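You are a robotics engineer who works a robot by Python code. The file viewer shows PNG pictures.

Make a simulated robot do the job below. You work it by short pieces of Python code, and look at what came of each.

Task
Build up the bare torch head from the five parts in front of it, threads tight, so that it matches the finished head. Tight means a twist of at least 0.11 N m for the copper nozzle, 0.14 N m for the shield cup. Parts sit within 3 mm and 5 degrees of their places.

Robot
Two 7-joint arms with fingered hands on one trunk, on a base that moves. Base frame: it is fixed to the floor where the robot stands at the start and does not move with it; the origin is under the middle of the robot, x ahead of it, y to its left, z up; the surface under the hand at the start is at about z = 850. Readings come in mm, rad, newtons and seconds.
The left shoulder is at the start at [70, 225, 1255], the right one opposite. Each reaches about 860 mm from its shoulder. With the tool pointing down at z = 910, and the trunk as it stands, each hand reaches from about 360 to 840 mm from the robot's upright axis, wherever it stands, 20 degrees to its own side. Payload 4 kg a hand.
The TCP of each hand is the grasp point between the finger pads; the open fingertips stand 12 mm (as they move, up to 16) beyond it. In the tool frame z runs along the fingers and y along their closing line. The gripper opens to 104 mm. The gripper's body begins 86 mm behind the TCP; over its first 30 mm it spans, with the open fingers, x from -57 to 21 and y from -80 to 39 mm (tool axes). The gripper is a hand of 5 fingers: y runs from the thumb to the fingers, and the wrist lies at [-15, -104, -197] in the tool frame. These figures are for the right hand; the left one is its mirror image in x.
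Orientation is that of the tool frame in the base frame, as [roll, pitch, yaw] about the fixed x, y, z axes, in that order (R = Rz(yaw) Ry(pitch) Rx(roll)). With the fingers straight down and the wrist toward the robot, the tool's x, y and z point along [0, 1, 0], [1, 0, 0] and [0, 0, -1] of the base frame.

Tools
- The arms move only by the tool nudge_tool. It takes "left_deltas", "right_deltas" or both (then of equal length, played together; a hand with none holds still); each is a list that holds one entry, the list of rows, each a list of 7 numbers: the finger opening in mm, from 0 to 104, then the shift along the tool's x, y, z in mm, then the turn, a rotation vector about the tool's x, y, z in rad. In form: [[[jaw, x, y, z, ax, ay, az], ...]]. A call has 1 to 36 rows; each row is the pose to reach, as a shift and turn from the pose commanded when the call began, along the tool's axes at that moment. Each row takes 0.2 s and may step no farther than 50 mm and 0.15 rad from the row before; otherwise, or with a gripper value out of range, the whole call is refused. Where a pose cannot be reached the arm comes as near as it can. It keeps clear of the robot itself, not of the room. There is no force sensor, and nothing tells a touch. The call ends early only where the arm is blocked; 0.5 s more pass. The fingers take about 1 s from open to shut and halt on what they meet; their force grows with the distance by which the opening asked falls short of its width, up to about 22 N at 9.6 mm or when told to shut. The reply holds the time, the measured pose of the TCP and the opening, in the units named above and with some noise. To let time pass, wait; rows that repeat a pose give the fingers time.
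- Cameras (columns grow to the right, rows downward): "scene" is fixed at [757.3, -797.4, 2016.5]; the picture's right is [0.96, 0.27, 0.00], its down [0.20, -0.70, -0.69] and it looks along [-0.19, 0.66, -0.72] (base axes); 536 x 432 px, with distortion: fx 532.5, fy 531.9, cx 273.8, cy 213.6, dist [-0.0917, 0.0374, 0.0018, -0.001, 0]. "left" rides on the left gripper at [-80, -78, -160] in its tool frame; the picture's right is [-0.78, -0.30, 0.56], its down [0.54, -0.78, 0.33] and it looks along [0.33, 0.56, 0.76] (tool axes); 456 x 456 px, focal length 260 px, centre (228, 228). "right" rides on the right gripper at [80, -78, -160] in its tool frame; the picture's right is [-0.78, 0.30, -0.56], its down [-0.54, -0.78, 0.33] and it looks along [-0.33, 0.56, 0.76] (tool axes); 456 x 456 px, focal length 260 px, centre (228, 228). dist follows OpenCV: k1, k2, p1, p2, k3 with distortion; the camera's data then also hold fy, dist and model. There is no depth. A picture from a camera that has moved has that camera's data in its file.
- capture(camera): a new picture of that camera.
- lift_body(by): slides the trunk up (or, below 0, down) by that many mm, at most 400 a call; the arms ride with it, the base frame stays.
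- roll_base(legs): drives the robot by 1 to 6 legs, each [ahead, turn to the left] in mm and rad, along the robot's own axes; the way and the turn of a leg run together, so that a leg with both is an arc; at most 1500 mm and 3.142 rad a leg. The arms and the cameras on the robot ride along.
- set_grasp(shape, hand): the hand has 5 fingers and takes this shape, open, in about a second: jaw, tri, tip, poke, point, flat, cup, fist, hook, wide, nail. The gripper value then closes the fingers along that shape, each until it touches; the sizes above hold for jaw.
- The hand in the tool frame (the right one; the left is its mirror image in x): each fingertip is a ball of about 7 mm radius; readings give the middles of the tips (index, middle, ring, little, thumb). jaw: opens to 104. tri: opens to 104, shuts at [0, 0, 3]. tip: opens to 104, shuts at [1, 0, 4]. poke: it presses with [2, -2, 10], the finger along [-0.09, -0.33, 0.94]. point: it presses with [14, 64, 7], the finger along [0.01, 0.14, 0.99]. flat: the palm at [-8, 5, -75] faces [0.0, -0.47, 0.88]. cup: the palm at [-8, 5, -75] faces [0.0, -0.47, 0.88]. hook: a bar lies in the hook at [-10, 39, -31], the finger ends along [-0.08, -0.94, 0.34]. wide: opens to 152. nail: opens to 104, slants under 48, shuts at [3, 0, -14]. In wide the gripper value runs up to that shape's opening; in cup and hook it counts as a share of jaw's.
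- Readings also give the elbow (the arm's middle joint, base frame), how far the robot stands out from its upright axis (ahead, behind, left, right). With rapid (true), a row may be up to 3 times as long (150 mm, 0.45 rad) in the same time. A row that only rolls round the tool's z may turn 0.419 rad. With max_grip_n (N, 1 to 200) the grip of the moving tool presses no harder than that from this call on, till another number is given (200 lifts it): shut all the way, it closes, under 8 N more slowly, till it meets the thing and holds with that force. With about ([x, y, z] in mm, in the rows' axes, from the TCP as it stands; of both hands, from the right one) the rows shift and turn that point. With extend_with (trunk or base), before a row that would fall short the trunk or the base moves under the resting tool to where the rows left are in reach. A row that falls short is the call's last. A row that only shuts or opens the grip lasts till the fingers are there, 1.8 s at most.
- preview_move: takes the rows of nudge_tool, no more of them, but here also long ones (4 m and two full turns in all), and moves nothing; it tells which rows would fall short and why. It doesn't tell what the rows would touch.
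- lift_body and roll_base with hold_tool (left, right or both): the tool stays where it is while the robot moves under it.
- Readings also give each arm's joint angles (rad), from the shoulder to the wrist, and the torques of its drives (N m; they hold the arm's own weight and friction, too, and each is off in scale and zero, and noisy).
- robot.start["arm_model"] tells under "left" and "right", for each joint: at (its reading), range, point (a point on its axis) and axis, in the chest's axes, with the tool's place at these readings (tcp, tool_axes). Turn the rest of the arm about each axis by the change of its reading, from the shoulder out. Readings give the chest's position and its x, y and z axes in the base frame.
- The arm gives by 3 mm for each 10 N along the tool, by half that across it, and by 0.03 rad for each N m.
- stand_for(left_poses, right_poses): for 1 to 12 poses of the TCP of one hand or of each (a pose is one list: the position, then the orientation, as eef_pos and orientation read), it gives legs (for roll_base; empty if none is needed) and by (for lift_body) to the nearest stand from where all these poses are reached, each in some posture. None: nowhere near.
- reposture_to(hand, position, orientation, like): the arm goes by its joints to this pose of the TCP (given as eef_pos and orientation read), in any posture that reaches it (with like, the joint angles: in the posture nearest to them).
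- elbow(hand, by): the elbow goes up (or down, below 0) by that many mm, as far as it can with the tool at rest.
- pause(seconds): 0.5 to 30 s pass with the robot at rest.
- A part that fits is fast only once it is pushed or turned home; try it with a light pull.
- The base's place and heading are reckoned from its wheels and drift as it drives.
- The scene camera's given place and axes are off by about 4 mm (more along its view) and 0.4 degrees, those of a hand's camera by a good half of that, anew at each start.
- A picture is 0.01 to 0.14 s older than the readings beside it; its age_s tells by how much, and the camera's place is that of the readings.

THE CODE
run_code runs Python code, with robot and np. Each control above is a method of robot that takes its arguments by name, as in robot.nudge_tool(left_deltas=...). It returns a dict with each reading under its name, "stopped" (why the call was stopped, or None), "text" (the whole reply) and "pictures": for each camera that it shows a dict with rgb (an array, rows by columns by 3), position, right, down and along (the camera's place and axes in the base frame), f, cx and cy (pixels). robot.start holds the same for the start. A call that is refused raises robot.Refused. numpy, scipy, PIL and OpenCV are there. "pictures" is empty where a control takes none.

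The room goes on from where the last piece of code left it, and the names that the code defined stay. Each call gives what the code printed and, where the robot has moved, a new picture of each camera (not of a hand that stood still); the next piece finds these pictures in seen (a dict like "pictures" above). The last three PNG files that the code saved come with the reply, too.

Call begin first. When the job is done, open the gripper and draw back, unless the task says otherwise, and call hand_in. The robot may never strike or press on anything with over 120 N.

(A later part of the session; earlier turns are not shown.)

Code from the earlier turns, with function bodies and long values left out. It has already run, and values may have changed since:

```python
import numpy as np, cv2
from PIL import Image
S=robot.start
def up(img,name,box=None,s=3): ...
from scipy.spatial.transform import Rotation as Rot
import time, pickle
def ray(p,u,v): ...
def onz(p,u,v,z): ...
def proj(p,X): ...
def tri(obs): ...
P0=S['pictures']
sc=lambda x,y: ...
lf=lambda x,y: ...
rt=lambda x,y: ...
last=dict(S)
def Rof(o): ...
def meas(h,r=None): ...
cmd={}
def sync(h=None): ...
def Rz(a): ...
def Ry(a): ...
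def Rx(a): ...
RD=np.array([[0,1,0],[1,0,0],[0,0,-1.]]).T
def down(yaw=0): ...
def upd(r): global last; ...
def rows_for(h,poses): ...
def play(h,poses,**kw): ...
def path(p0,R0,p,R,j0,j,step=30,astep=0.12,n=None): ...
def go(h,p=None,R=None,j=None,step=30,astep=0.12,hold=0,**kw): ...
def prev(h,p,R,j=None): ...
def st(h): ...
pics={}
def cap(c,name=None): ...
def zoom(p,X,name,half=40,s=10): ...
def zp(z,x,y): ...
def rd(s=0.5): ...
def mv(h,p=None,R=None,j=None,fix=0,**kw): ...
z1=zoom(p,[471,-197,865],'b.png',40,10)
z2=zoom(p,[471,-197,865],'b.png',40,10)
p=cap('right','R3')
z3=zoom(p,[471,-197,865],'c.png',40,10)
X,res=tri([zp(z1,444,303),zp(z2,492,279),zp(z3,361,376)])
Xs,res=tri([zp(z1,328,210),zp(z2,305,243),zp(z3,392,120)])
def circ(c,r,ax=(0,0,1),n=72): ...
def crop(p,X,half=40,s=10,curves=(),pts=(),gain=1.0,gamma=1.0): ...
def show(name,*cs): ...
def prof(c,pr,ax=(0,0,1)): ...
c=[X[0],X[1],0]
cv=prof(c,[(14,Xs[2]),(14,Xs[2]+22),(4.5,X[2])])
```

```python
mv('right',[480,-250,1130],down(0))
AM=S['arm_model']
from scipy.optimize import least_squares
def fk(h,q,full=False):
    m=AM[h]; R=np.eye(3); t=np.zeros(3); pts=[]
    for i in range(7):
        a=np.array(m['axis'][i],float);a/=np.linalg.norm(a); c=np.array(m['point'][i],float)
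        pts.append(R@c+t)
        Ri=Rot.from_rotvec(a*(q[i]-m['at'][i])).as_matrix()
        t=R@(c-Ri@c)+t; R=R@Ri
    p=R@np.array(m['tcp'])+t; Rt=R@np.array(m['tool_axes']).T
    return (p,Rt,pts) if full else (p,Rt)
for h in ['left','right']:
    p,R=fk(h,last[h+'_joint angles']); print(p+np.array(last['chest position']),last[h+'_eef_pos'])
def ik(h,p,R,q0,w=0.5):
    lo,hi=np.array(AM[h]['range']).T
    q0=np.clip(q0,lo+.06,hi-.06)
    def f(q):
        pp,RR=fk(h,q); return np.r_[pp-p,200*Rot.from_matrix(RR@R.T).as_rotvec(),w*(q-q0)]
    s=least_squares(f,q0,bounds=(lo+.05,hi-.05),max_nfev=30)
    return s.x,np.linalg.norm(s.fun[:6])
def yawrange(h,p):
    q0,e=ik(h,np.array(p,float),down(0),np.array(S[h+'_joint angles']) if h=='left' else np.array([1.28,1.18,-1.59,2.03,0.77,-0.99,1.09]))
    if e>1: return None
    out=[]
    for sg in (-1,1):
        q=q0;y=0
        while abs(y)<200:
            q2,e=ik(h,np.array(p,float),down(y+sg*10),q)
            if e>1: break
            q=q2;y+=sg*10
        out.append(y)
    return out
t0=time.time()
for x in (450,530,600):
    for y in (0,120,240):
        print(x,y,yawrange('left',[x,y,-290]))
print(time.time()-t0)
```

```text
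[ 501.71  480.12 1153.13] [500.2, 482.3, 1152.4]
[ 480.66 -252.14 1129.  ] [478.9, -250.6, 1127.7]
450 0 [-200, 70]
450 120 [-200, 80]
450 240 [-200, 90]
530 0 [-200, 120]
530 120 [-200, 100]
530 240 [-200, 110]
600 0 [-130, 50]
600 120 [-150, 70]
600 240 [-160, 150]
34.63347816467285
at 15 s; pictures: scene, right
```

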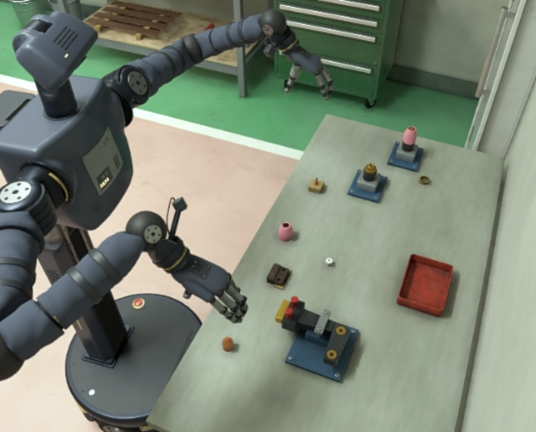

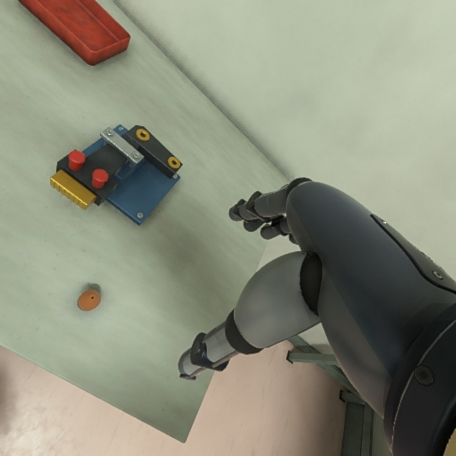

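```python
print(last['left_elbow'],last['right_elbow'],last['stands out'])
print(onz(P0['scene'],370,105,0),onz(P0['scene'],245,95,0))
a=np.arctan2(330,165)
r=upd(robot.roll_base(legs=[[0,float(a)],[369,0],[0,float(-a)]])); print(r['text']); sync()
```

```text
[124.7, 547.9, 1206.1] [214.1, -519.6, 1263.7] [577.0, 270.0, 613.0, 592.0]
[ 576.76 2168.76    0.  ] [-245.75 2052.98    0.  ]
t: 23.4
left_eef_pos: [652.2, 829.5, 1154.0]
left_orientation: [3.141, -0.001, 1.597]
left_opening: 103.9
left_shape: jaw
left_fingertips: [[-5.7, 58.1, 2.8], [11.3, 58.5, 4.1], [28.1, 60.1, -0.3], [43.7, 57.4, -19.5], [-0.6, -59.1, 1.5]]
left_joint angles: [0.562, 1.351, -0.103, 1.778, 1.316, -1.436, 0.227]
left_joint torques: [9.57, 11.15, 7.1, 1.36, -0.07, 0.72, 0.1]
left_elbow: [275.9, 881.7, 1206.1]
right_eef_pos: [651.0, 96.7, 1129.7]
right_orientation: [3.14, 0.01, 1.597]
right_opening: 103.5
right_shape: jaw
right_fingertips: [[6.1, 58.3, 2.7], [-11.3, 59.0, 3.5], [-28.0, 58.8, -0.3], [-42.5, 56.5, -18.7], [0.1, -59.1, 1.3]]
right_joint angles: [1.602, 1.182, -1.354, 2.244, 1.164, -1.442, 1.059]
right_joint torques: [7.61, 0.13, 7.33, -0.64, -0.57, 0.53, 0.02]
right_elbow: [388.7, -183.7, 1264.5]
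trunk travel left (down, up): [-753.0, 187.0]
robot x, y, heading: [163.7, 333.1, 0.026]
stands out: [577.0, 270.0, 613.0, 591.0]
chest position: [164.7, 333.5, 1257.8]
chest axes: [[0.9996, 0.0271, 0.0], [-0.0271, 0.9996, -0.0003], [0.0, 0.0003, 1.0]]
at 23 s; pictures: scene, right, left
```

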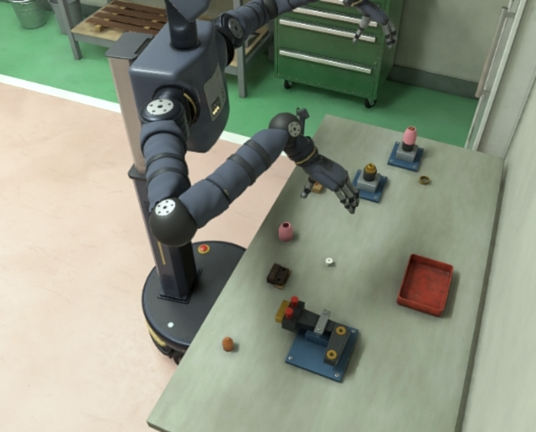

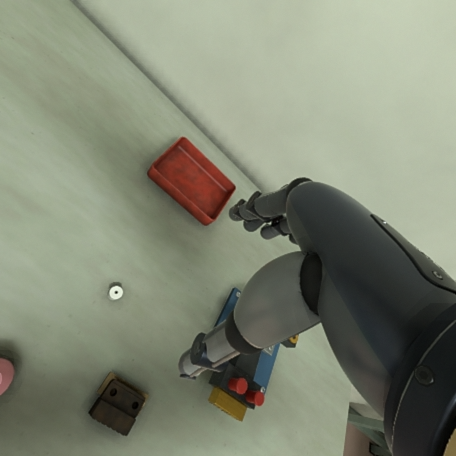

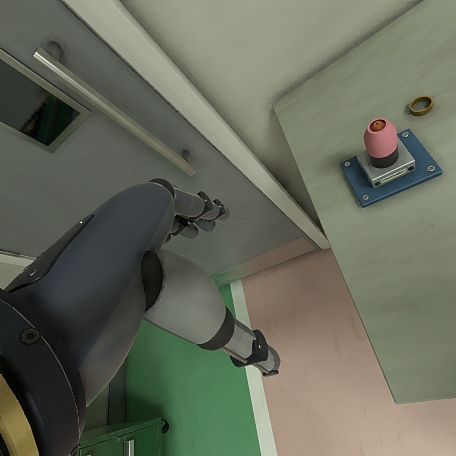

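```python
p=cap('left','L2')
print(onz(p,378,125,985), onz(p,421,105,858))
mv('left',[730,740,1060],down(0)); st('left')
p=cap('left','L3')
FH=np.array([806,650,950.])
z=show('a.png',crop(p,FH,60,8))
z=show('b.png',crop(p,[882,531,860],30,12))
```

```text
[818.13 641.81 985.  ] [896.61 534.71 858.  ]
left pos [ 729.9  740.  1060.1] err [-0.1  0.   0.1] rot err(deg) [ 0.06 -0.15  0.18] open 103.9 q [ 0.71  1.01 -0.39  1.75  0.97 -1.4   0.34]
at 25 s; pictures: scene, left, a.png, b.png
```

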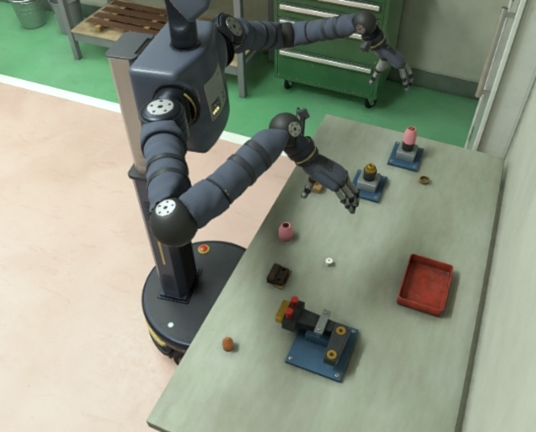

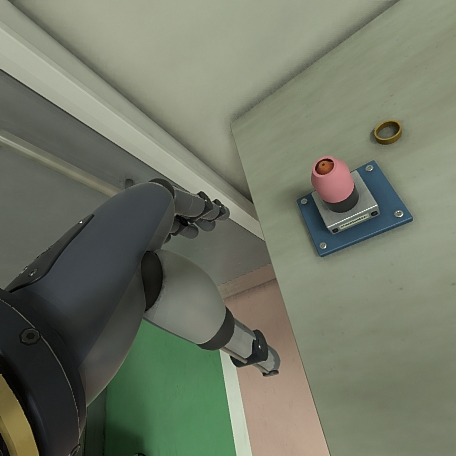

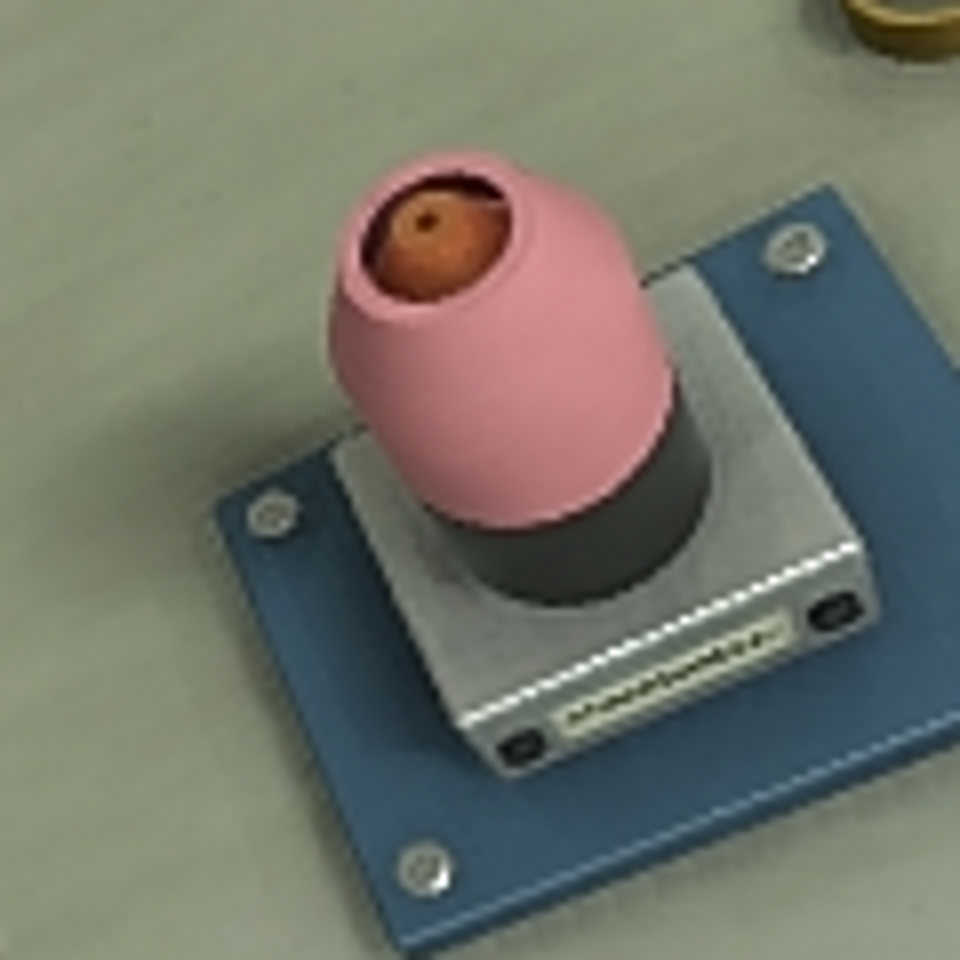

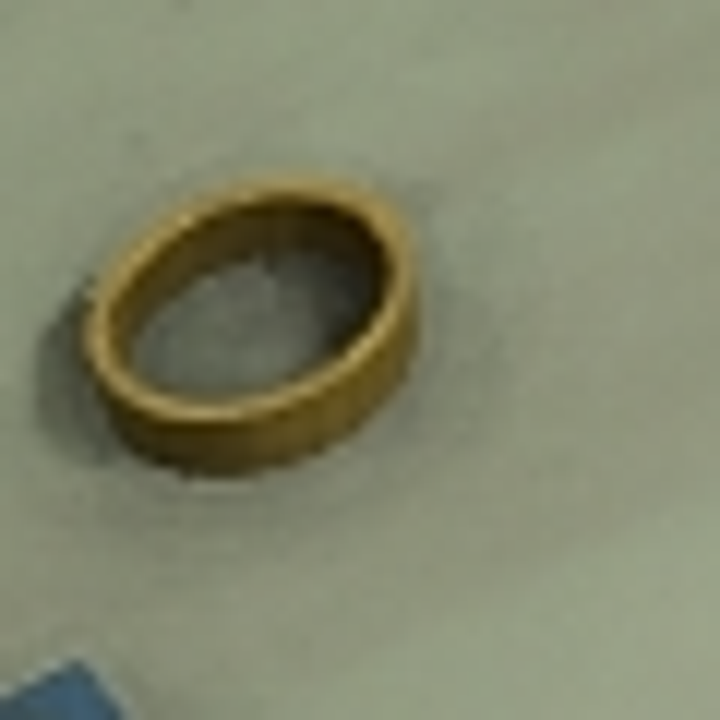

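```python
zL3=crop(pics['L3'],FH,60,8)[1]
X,res=tri([zp(zL3,428,220),(pics['L2'],377.5,124.5)]);print(X,res)
print(prev('left',[870,730,1050],down(0)))
mv('left',[740,740,1080],down(0))
r=mv('left',[865,725,1060],down(0)); st('left')
p=cap('left','L4')
z=show('a.png',crop(p,[818,645,985],50,9))
zL4=z[0]
zr4=show('b.png',crop(p,[896,535,858],30,12))[0]
```

```text
[831.33 636.96 970.52] [1.08 1.08]
every row is in reach
left fingertips at the last pose, as now bent (base frame): [[928.0, 723.0, 1046.0], [929.0, 740.0, 1045.0], [930.0, 757.0, 1049.0], [927.0, 772.0, 1068.0], [811.0, 729.0, 1048.0]]
left pos [ 863.8  726.1 1060.8] err [-1.2  1.1  0.8] rot err(deg) [-0.23  0.03 -0.1 ] open 103.9 q [ 1.09  0.65 -0.56  1.14  0.81 -1.33  0.11]
at 27 s; pictures: scene, left, a.png, b.png
```

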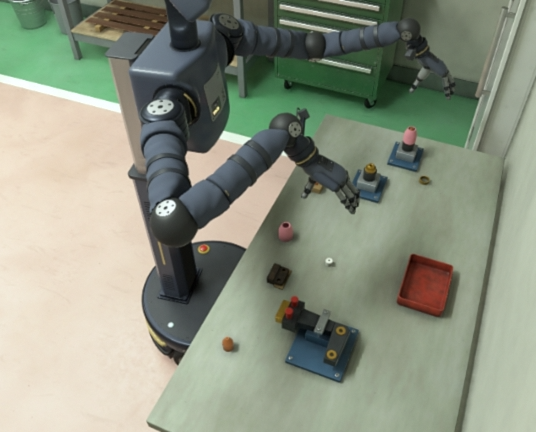

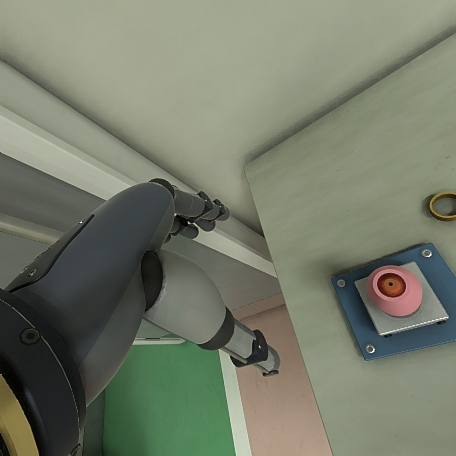

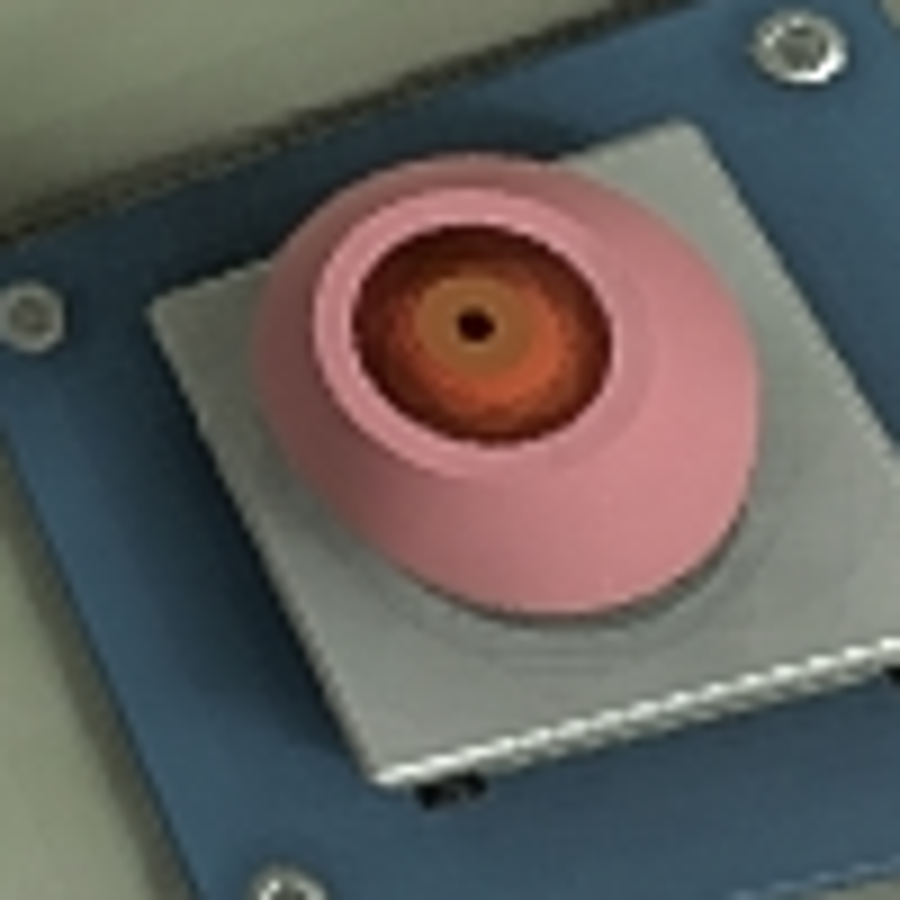

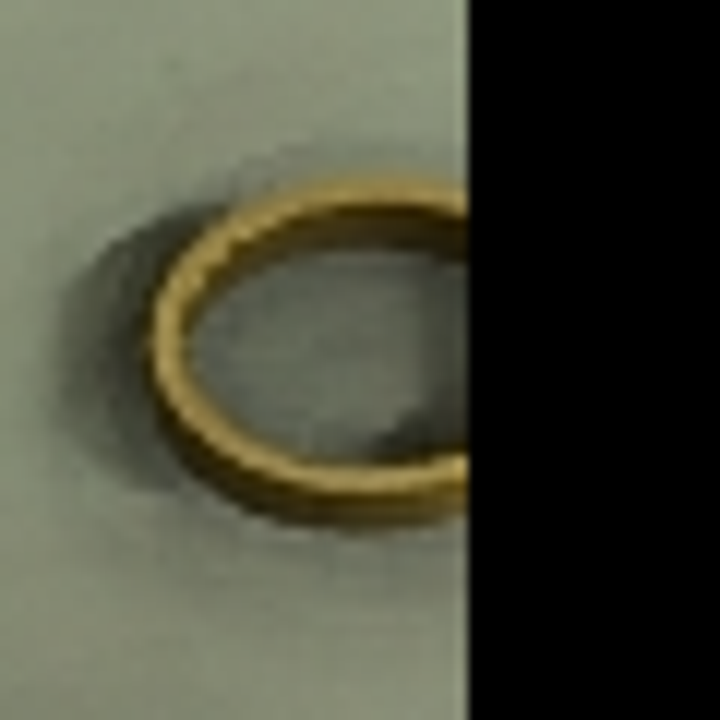

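```python
zL3=crop(pics['L3'],FH,60,8)[1]
print(tri([zp(zL3,428,220),zp(zL4,475,326)]))
print(tri([zp(zL3,436,237),zp(zL4,481,333)]))
def tilt(yaw,t): return Rz(yaw)@Ry(-t)@RD
print(prev('left',[800,770,945],tilt(0,45)))
mv('left',[800,775,1060],tilt(0,20))
mv('left',[810,770,945],tilt(0,45)); st('left'); print(last['left_elbow'])
p=cap('left','L5')
zL5=show('a.png',crop(p,[820,640,920],100,5))[0]
```

```text
(array([827.19, 637.61, 978.09]), array([0.04, 0.04]))
(array([827.19, 637.56, 973.87]), array([0.21, 0.21]))
every row is in reach
left fingertips at the last pose, as now bent (base frame): [[844.0, 762.0, 984.0], [845.0, 779.0, 984.0], [843.0, 796.0, 987.0], [828.0, 811.0, 999.0], [760.0, 768.0, 901.0]]
left pos [811.2 769.2 946.8] err [ 1.2 -0.8  1.8] rot err(deg) [-0.06 -0.01 -0.1 ] open 103.9 q [ 0.18  0.75 -0.17  1.5   0.51 -0.16  0.26]
[285.7, 783.8, 1020.6]
at 30 s; pictures: scene, left, a.png
```

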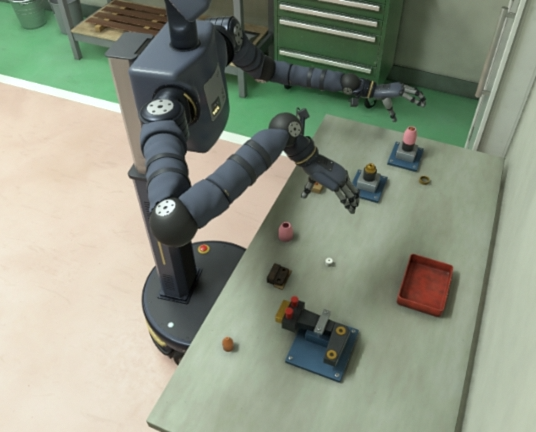

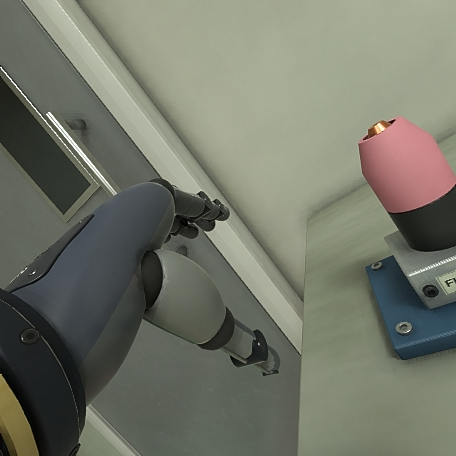

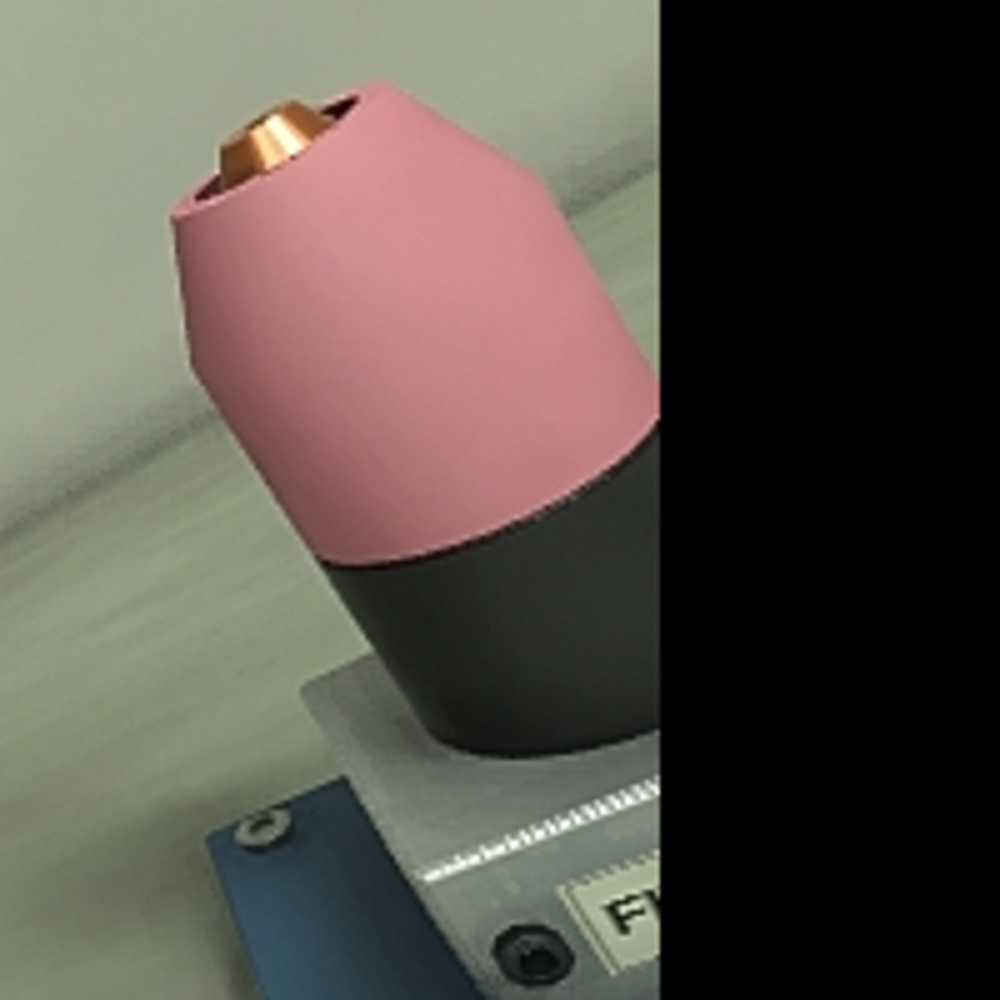

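```python
mv('left',[785,725,950],tilt(-15,45)); st('left')
p=cap('left','L6')
c=[827.2,637.6,0]
cv=prof(c,[(4.5,978.1),(13,974),(21,953),(21,920),(21,888)])
zL6=show('a.png',crop(p,[820,640,925],100,5,cv))[0]
```

```text
left pos [782.2 725.9 949. ] err [-2.8  0.9 -1. ] rot err(deg) [0.1  0.14 0.11] open 103.9 q [ 0.28  1.05 -0.57  1.54  0.69  0.1   0.37]
at 31 s; pictures: scene, left, a.png
```

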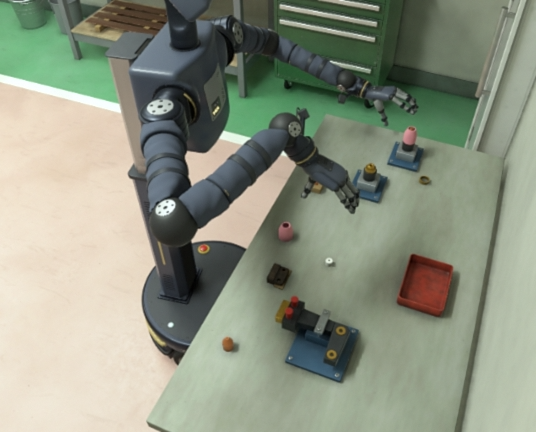

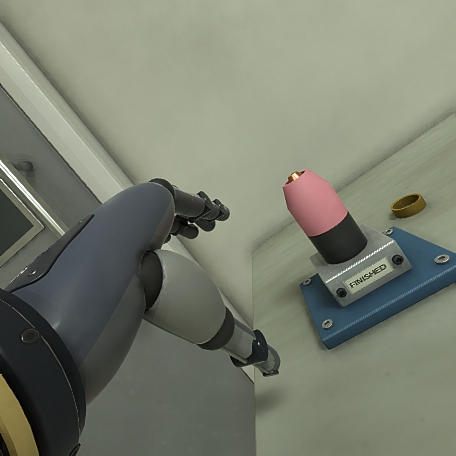

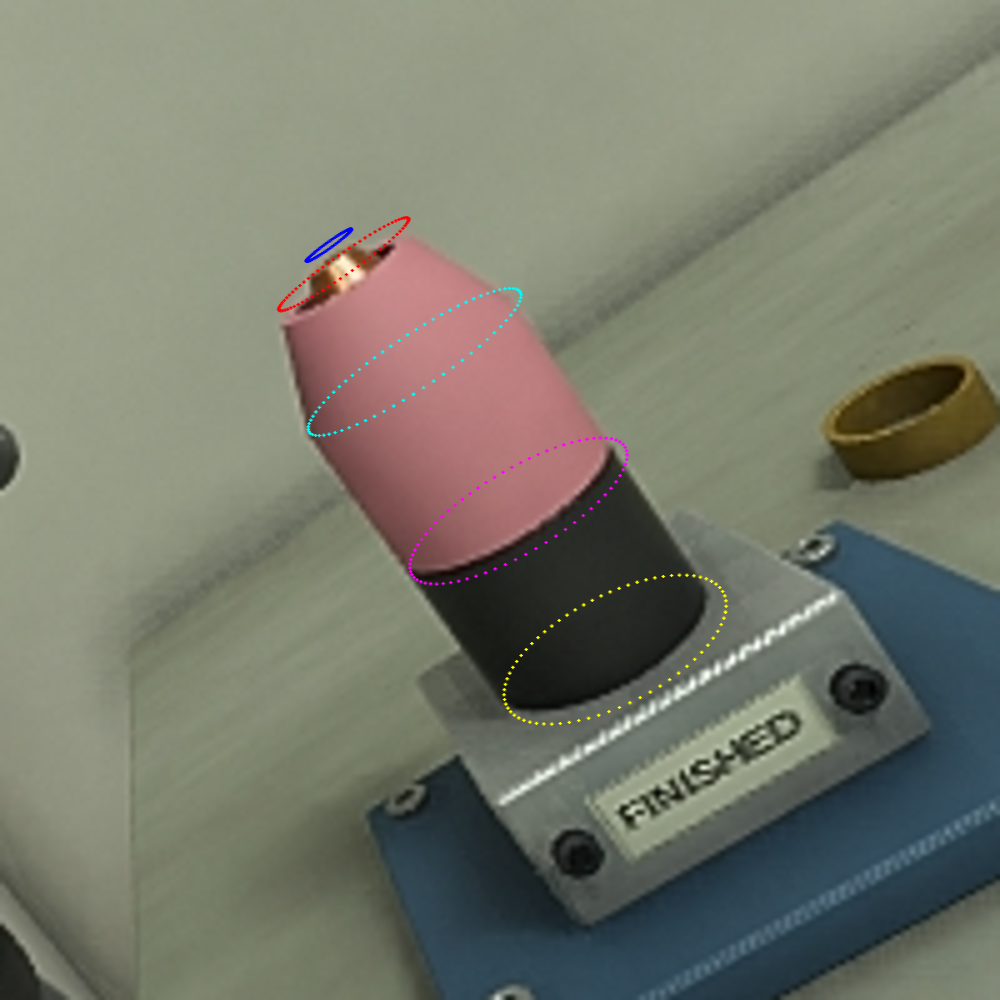

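```python
mv('left',[700,700,1000],tilt(-15,45))
print(prev('left',[690,560,960],tilt(-15,45)))
mv('left',[695,560,1000],tilt(-15,45))
mv('left',[695,555,955],tilt(-15,45)); st('left'); print(last['left_elbow'])
p=cap('left','L7')
zL7=show('a.png',crop(p,[722,452,925],50,10))[0]
```

```text
every row is in reach
left fingertips at the last pose, as now bent (base frame): [[730.0, 541.0, 999.0], [735.0, 557.0, 999.0], [738.0, 574.0, 1002.0], [727.0, 593.0, 1013.0], [651.0, 568.0, 916.0]]
left pos [695.6 554.2 954.7] err [ 0.6 -0.8 -0.3] rot err(deg) [ 0.09 -0.1  -0.23] open 103.9 q [-0.15  0.51 -0.15  2.07  0.28 -0.37  0.2 ]
[200.5, 722.6, 968.7]
at 36 s; pictures: scene, left, a.png
```

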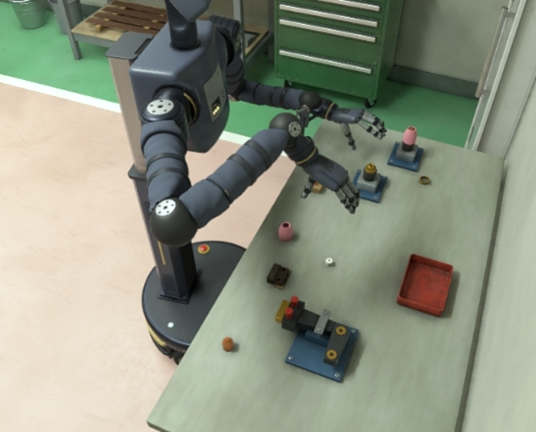

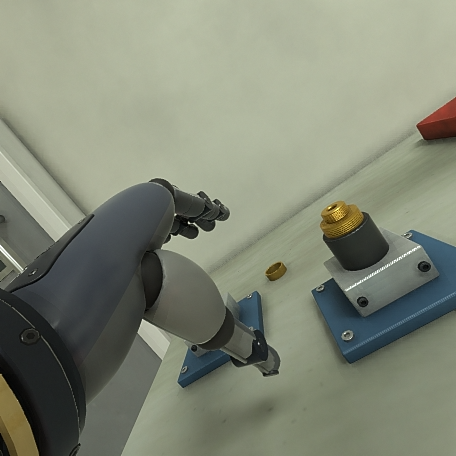

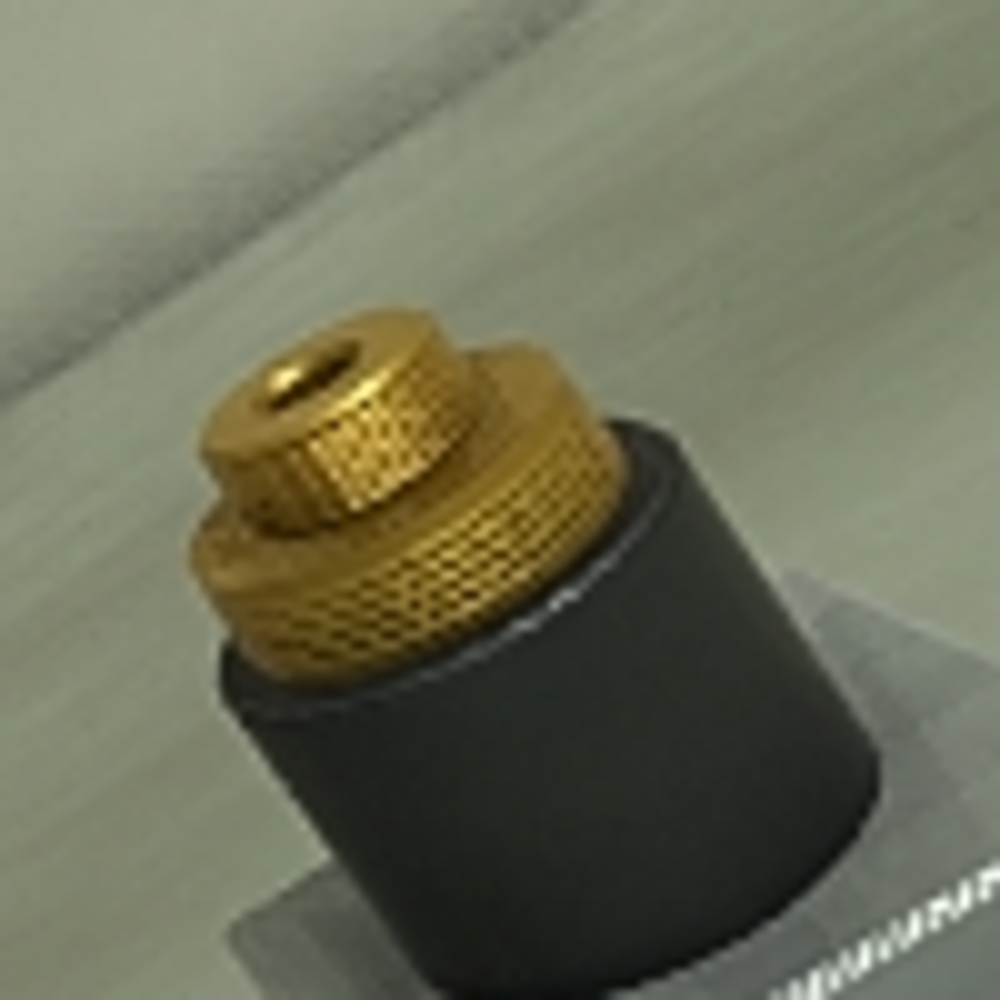

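```python
print(prev('left',[610,490,915],tilt(-15,35)))
mv('left',[615,500,950],tilt(-15,38),j=50)
mv('left',[610,490,915],tilt(-15,35)); st('left'); print(last['left_elbow'])
p=cap('left','L8')
zL8=show('a.png',crop(p,[568,405,880],50,10))[0]
```

```text
every row is in reach
left fingertips at the last pose, as now bent (base frame): [[657.0, 472.0, 943.0], [662.0, 489.0, 943.0], [666.0, 505.0, 947.0], [657.0, 523.0, 961.0], [565.0, 504.0, 877.0]]
left pos [610.4 492.7 914.5] err [ 0.4  2.7 -0.5] rot err(deg) [-0.18  0.   -0.23] open 50.0 q [-0.35  0.33 -0.22  2.26  0.07 -0.58  0.17]
[135.7, 662.3, 957.0]
at 38 s; pictures: scene, left, a.png
```

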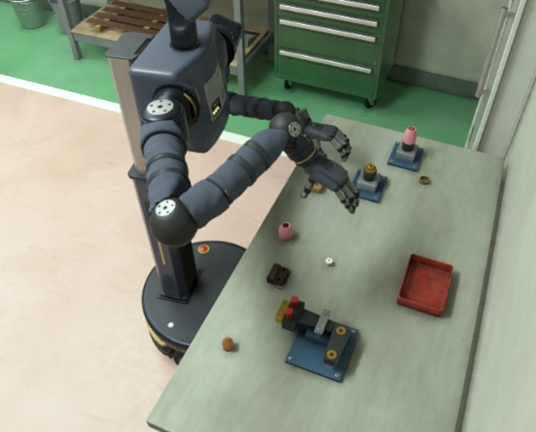

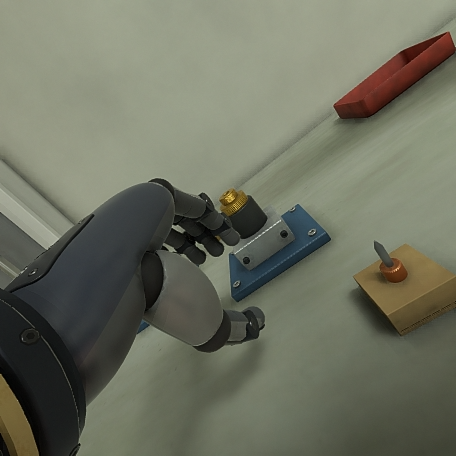

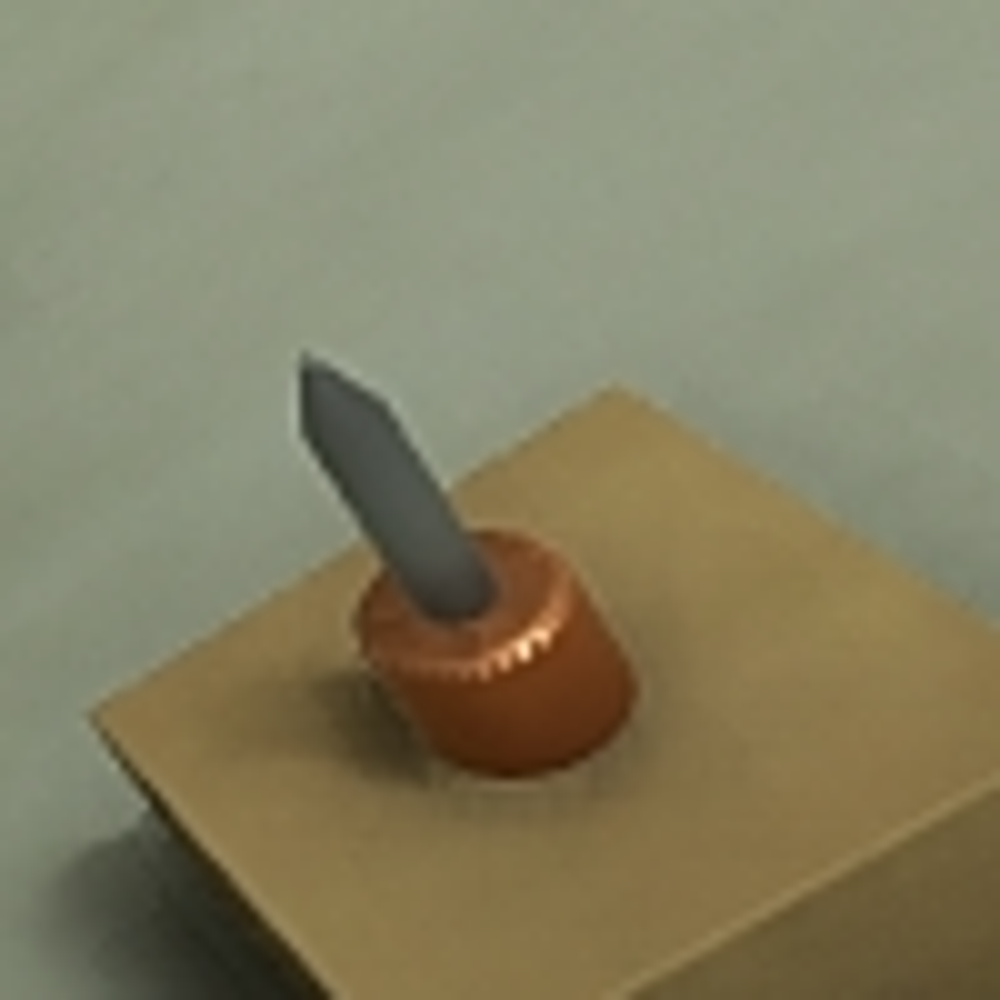

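```python
mv('left',[615,500,1000],tilt(-10,25))
mv('left',[640,520,1010],down(0),j=104); p=cap('left','L9')
mv('left',[740,530,1010],down(0)); p=cap('left','L10')
mv('left',[680,420,1010],down(-40)); p=cap('left','L11')
mv('left',[560,470,980],down(0)); p=cap('left','L12'); st('left')
H=np.array([722,452,935.])
zz=show('a.png',*[crop(pics[k],H,30,8) for k in ['L9','L10','L11']])
zp12=show('b.png',crop(pics['L12'],[568,405,885],30,10),crop(pics['L9'],[568,405,885],30,10))
```

```text
left pos [559.1 470.8 980.3] err [-0.9  0.8  0.3] rot err(deg) [-0.57 -0.66  0.07] open 97.1 q [ 0.21  0.26 -0.5   2.47  0.02 -1.94  0.55]
at 49 s; pictures: scene, left, a.png, b.png
```

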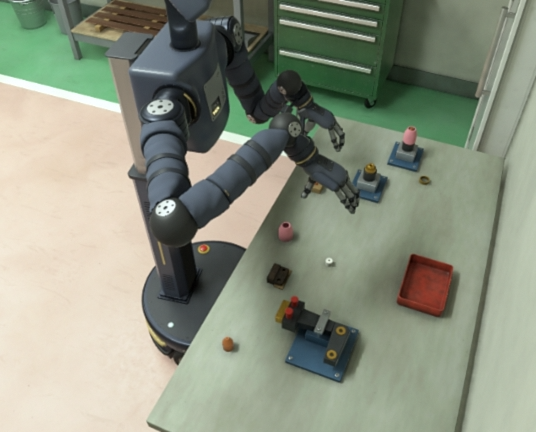

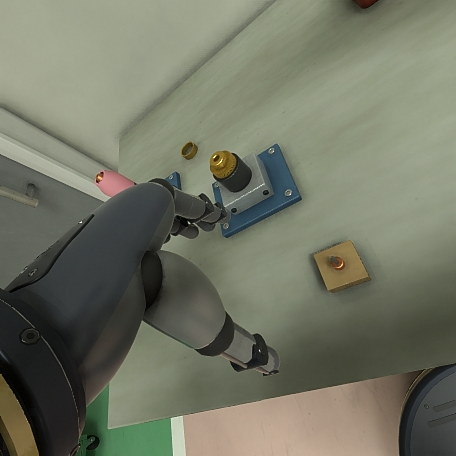

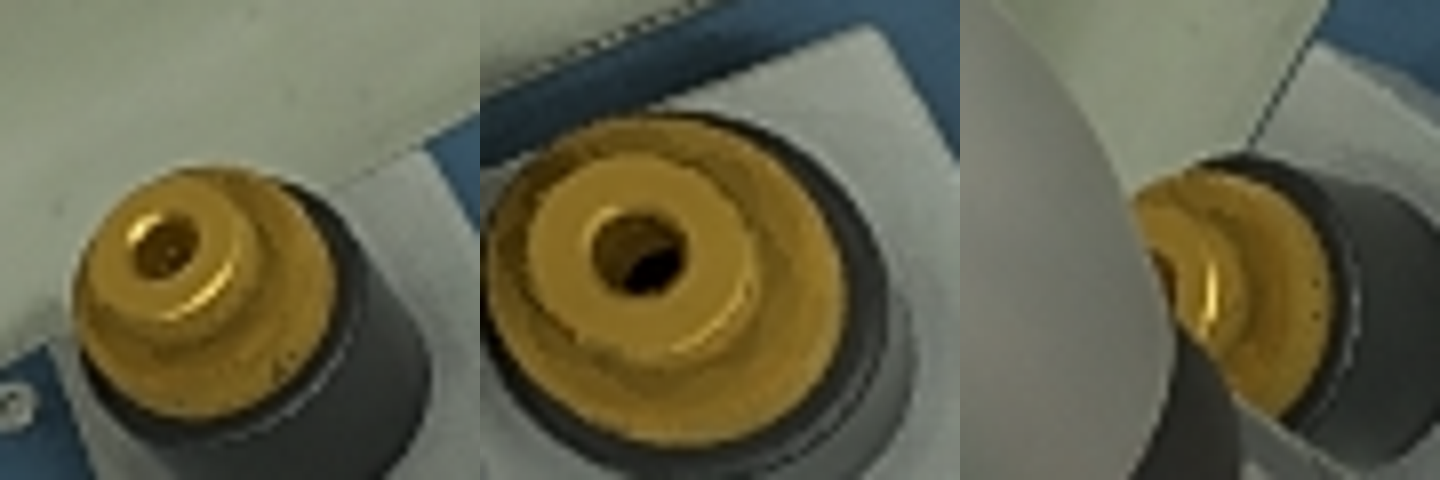

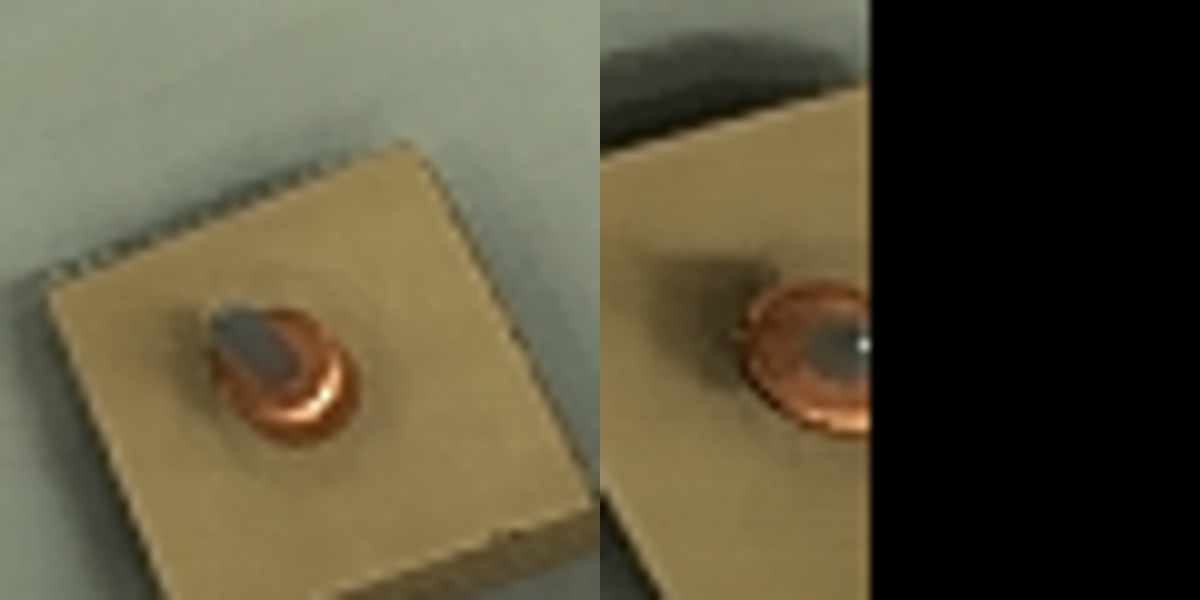

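```python
from scipy.ndimage import map_coordinates, gaussian_filter
def basis(ax):
    ax=np.array(ax,float);ax=ax/np.linalg.norm(ax)
    a=np.cross([0,1,0],ax);a/=np.linalg.norm(a);return a,np.cross(ax,a),ax
def occluded(Pl,Cl,solid):
    # Pl: Nx3 local pts, Cl camera local, solid: list of (r,z) outer profile with rising z
    zs=np.array([z for r,z in solid]);rs=np.array([r for r,z in solid]);zs=zs+np.arange(len(zs))*1e-6
    d=Cl-Pl;d/=np.linalg.norm(d,axis=1)[:,None]
    t=np.arange(1.0,70,0.7)
    Q=Pl[:,None,:]+d[:,None,:]*t[None,:,None]
    rr=np.interp(Q[...,2],zs,rs,left=-1,right=-1)
    return ((np.hypot(Q[...,0],Q[...,1])<rr-0.12)).any(1)
def samples(p,c,ax,circles,sides,solid,ds=1.2):
    """returns list of (kind,idx,param) visible edge samples"""
    a,b,ax=basis(ax);B=np.stack([a,b,ax],1);Cl=B.T@(p['position']-c)
    out=[]
    for i,(r,z) in enumerate(circles):
        n=max(10,int(2*np.pi*r/ds));t=np.linspace(0,2*np.pi,n,endpoint=False)
        Pl=np.stack([r*np.cos(t),r*np.sin(t),np.full(n,z)],1)
        oc=occluded(Pl,Cl,solid)
        out+=[(0,i,tt) for tt,o in zip(t,oc) if not o]
    for i,((r0,z0),(r1,z1)) in enumerate(sides):
        n=max(2,int(abs(z1-z0)/ds))
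        for sg in (1,2):
            for s in (np.arange(n)+.5)/n:
                q=sidept(Cl,r0,z0,r1,z1,sg,s)
                if q is not None and not occluded(q[None],Cl,solid)[0]: out.append((sg,i,s))
    return np.array(out)
def sidept(Cl,r0,z0,r1,z1,sg,s):
    k=(r1-r0)/(z1-z0); rc=r0+k*(Cl[2]-z0); D=np.hypot(Cl[0],Cl[1])
    if abs(rc)>=D: return None
    th=np.arctan2(Cl[1],Cl[0])+(1 if sg==1 else -1)*np.arccos(rc/D)
    r=r0+(r1-r0)*s
    return np.array([r*np.cos(th),r*np.sin(th),z0+(z1-z0)*s])
def evalpts(p,c,ax,circles,sides,sm,eps=0):
    a,b,ax=basis(ax);B=np.stack([a,b,ax],1);Cl=B.T@(p['position']-c)
    k=sm[:,0].astype(int);i=sm[:,1].astype(int);t=sm[:,2]+eps
    Pl=np.zeros((len(sm),3));m=k==0
    if m.any():
        C=np.array(circles,float)[i[m]];Pl[m]=np.stack([C[:,0]*np.cos(t[m]),C[:,0]*np.sin(t[m]),C[:,1]],1)
    m=~m
    if m.any():
        Sd=np.array(sides,float)[i[m]];r0,z0,r1,z1=Sd[:,0,0],Sd[:,0,1],Sd[:,1,0],Sd[:,1,1]
        rc=r0+(r1-r0)/(z1-z0)*(Cl[2]-z0);D=np.hypot(Cl[0],Cl[1])
        th=np.arctan2(Cl[1],Cl[0])+np.where(k[m]==1,1,-1)*np.arccos(np.clip(rc/D,-1,1));r=r0+(r1-r0)*t[m]
        Pl[m]=np.stack([r*np.cos(th),r*np.sin(th),z0+(z1-z0)*t[m]],1)
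    return c+Pl@B.T
def feat(p):
    if 'lab' not in p:
        lab=cv2.cvtColor(p['rgb'].astype(np.float32)/255,cv2.COLOR_RGB2Lab); p['lab']=lab
    return p['lab']
def search(p,uv,nrm,w,wt=(0.7,1,1)):
    lab=feat(p);s=np.arange(-w-1,w+1.01,0.25)
    tan=np.stack([-nrm[:,1],nrm[:,0]],1)
    V=0
    for o in (-.6,0,.6):
        Q=uv[:,None,:]+nrm[:,None,:]*s[None,:,None]+tan[:,None,:]*o
        V=V+np.stack([map_coordinates(lab[...,c],[Q[...,1],Q[...,0]],order=1,mode='nearest')*wt[c] for c in range(3)],-1)/3
    G=np.linalg.norm(V[:,6:]-V[:,:-6],axis=-1);ss=s[3:-3]
    k=np.argmax(G*np.exp(-0.25*(ss/w)**2),1);g=G[np.arange(len(k)),k]
    ok=(k>0)&(k<len(ss)-1)
    off=np.zeros(len(k))
    for j in range(len(k)):
        lo,hi=max(0,k[j]-3),min(len(ss),k[j]+4);ww=np.clip(G[j,lo:hi]-0.7*g[j],0,None);off[j]=(ww*ss[lo:hi]).sum()/max(ww.sum(),1e-9)
    ok&=(uv>2).all(1)&(uv<p['rgb'].shape[1]-3).all(1)
    return off,g,ok
def fit(views,model,x0,ws=(3,2,1.5,1.2),prior=None,shift=0,gmin=4,keep=None,verbose=True):
    """model(x)->(c,ax,circles,sides,solid). shift>0: per-view image shift with this sigma (px)"""
    x=np.array(x0,float);n=len(x);nv=len(views);sh=np.zeros((nv,2));x00=x.copy()
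    for w in ws:
        D=[]
        for vi,p in enumerate(views):
            c,ax,ci,si,so=model(x);c=np.array(c,float)
            sm=samples(p,c,ax,ci,si,so)
            P3=evalpts(p,c,ax,ci,si,sm)
            uv=proj(p,P3)+sh[vi];t=proj(p,evalpts(p,c,ax,ci,si,sm,1e-3))+sh[vi]-uv
            t/=np.linalg.norm(t,axis=1)[:,None]+1e-12;nr=np.stack([-t[:,1],t[:,0]],1)
            off,g,ok=search(p,uv,nr,w);ok&=g>gmin
            if keep is not None: ok&=keep(vi,p,uv,sm,P3)
            D.append((sm[ok],(uv+nr*off[:,None])[ok],nr[ok],np.clip(g[ok]/15,0.2,1)))
        def f(y):
            c,ax,ci,si,so=model(y[:n]);c=np.array(c,float);r=[]
            for vi,p in enumerate(views):
                sm,e,nr,wt=D[vi]
                if len(sm)==0: continue
                s_=y[n+2*vi:n+2*vi+2] if shift else 0
                d=((np.atleast_2d(proj(p,evalpts(p,c,ax,ci,si,sm)))+s_-e)*nr).sum(1)
                sc_=max(0.3,w/4)
                r.append(wt*np.sign(d)*sc_*np.sqrt(np.log1p((d/sc_)**2)))
            if shift: r.append(y[n:]*0.3/shift)
            if prior is not None: r.append((y[:n]-x00)*0.3/np.array(prior))
            return np.concatenate(r)
        s=least_squares(f,np.r_[x,sh.ravel()] if shift else x,diff_step=None,x_scale=1.0,max_nfev=15)
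        x=s.x[:n]
        if shift: sh=s.x[n:].reshape(-1,2)
    if verbose: print('fit',x,'n',[len(d[0]) for d in D],'rms %.2f'%np.sqrt(np.mean(s.fun**2)),('shifts',sh.round(2).tolist()) if shift else '')
    return x,sh,D
def shifted(p,s):
    q=dict(p);q['cx']=p['cx']+s[0];q['cy']=p['cy']+s[1];return q
def outline(p,mod):
    c,ax,ci,si,so=mod;c=np.array(c,float)
    return evalpts(p,c,ax,ci,si,samples(p,c,ax,ci,si,so,0.8))
def headm(x):
    X,Y,z0,z1,z2,z3,R0,R1,R2,Rb=x
    so=[(R0,z0),(R0,z1),(R1,z1),(R1,z2),(R2,z2),(R2,z3)]
    return [X,Y,0],[0,0,1],[(R0,z0),(R0,z1),(R1,z1),(R1,z2),(R2,z3),(Rb,z3)],[((R0,z0),(R0,z1)),((R1,z1),(R1,z2)),((R2,z2),(R2,z3))],so
X,res=tri([zp(zz[0],166,246),zp(zz[1],638-480,250),zp(zL7,313,372)]);print(X,res)
x0=[X[0],X[1],X[2]-50,X[2]-20,X[2]-10,X[2],20,17,10.5,4.2]
V=[pics[k] for k in ['L7','L8','L9','L10','L12']]
show('a.png',*[crop(p,X-[0,0,20],36,6,[outline(p,headm(x0))]) for p in V[:4]]);
```

```text
[722.58 458.89 943.44] [0.77 0.5  0.41]
at 49 s; pictures: a.png
```

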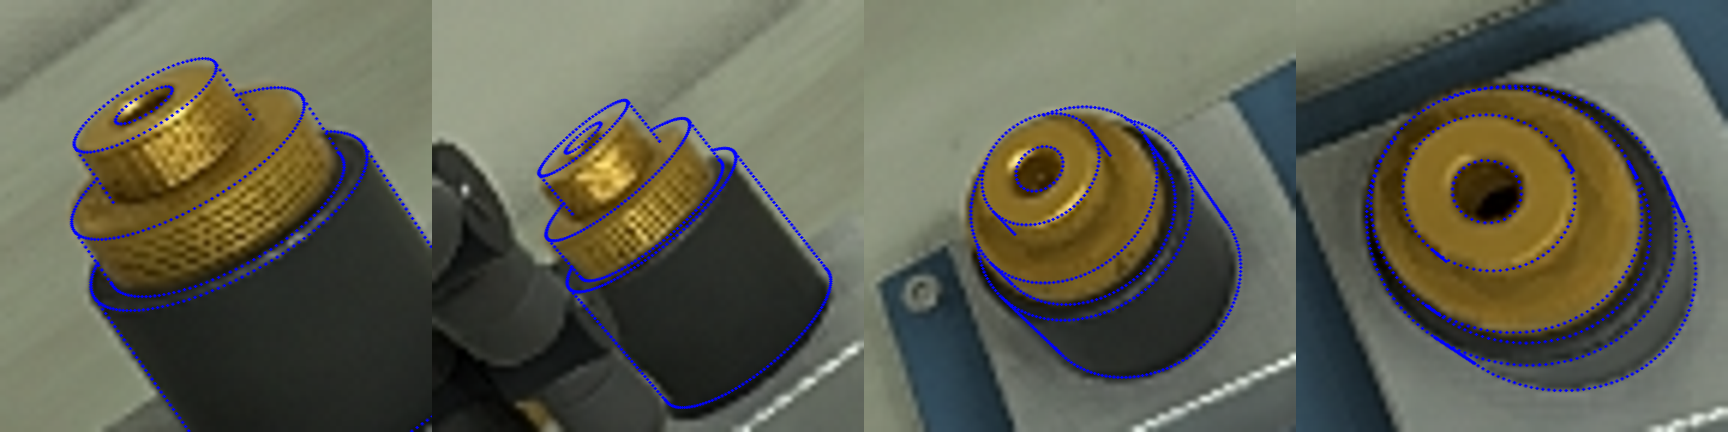

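```python
xh,sh,D=fit(V,headm,x0,shift=1.5,prior=[5]*10)
show('a.png',*[crop(shifted(p,s),X-[0,0,20],36,6,[outline(shifted(p,s),headm(xh))]) for p,s in zip(V[:4],sh)]);
def finm(x):
    X,Y,z0,z1,z2,z3,z4,R0,R1,R2=x
    so=[(R0,z0),(R0,z1),(R0,z2),(R1,z3),(R2+2,z3),(R2,z4)]
    return [X,Y,0],[0,0,1],[(R0,z0),(R0,z1),(R1,z3),(R2,z4)],[((R0,z0),(R0,z1)),((R0,z1),(R0,z2)),((R0,z2),(R1,z3))],so
VF=[pics[k] for k in ['L3','L4','L5','L6']]
xf,shf,D=fit(VF,finm,[827.2,638.5,892,922,952,971,975,20,12.5,4.5],shift=2,prior=[5]*10,ws=(5,3,2,1.5))
show('b.png',*[crop(shifted(p,s),[827,638,945],72,3,[outline(shifted(p,s),finm(xf))]) for p,s in zip(VF,shf)]);
print(tri([zp(zL8,305,350),zp(zp12[0],212,310),zp(zp12[1],865-600,345)]))
```

```text
fit [720.19 459.3  894.54 926.38 935.71 944.2   19.72  16.25  10.17   4.1 ] n [352, 356, 369, 408, 341] rms 0.21 ('shifts', [[-0.15, 0.98], [0.42, 2.1], [-1.12, -0.53], [-1.06, -2.65], [-0.25, 0.5]])
fit [828.15 638.24 890.92 922.81 954.46 971.94 975.91  20.32   9.84   4.53] n [306, 242, 221, 293] rms 0.20 ('shifts', [[0.25, -0.58], [1.42, 0.18], [-0.62, 1.11], [-0.03, 0.51]])
(array([566.17, 410.92, 899.34]), array([0.49, 0.72, 0.31]))
at 49 s; pictures: a.png, b.png
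```

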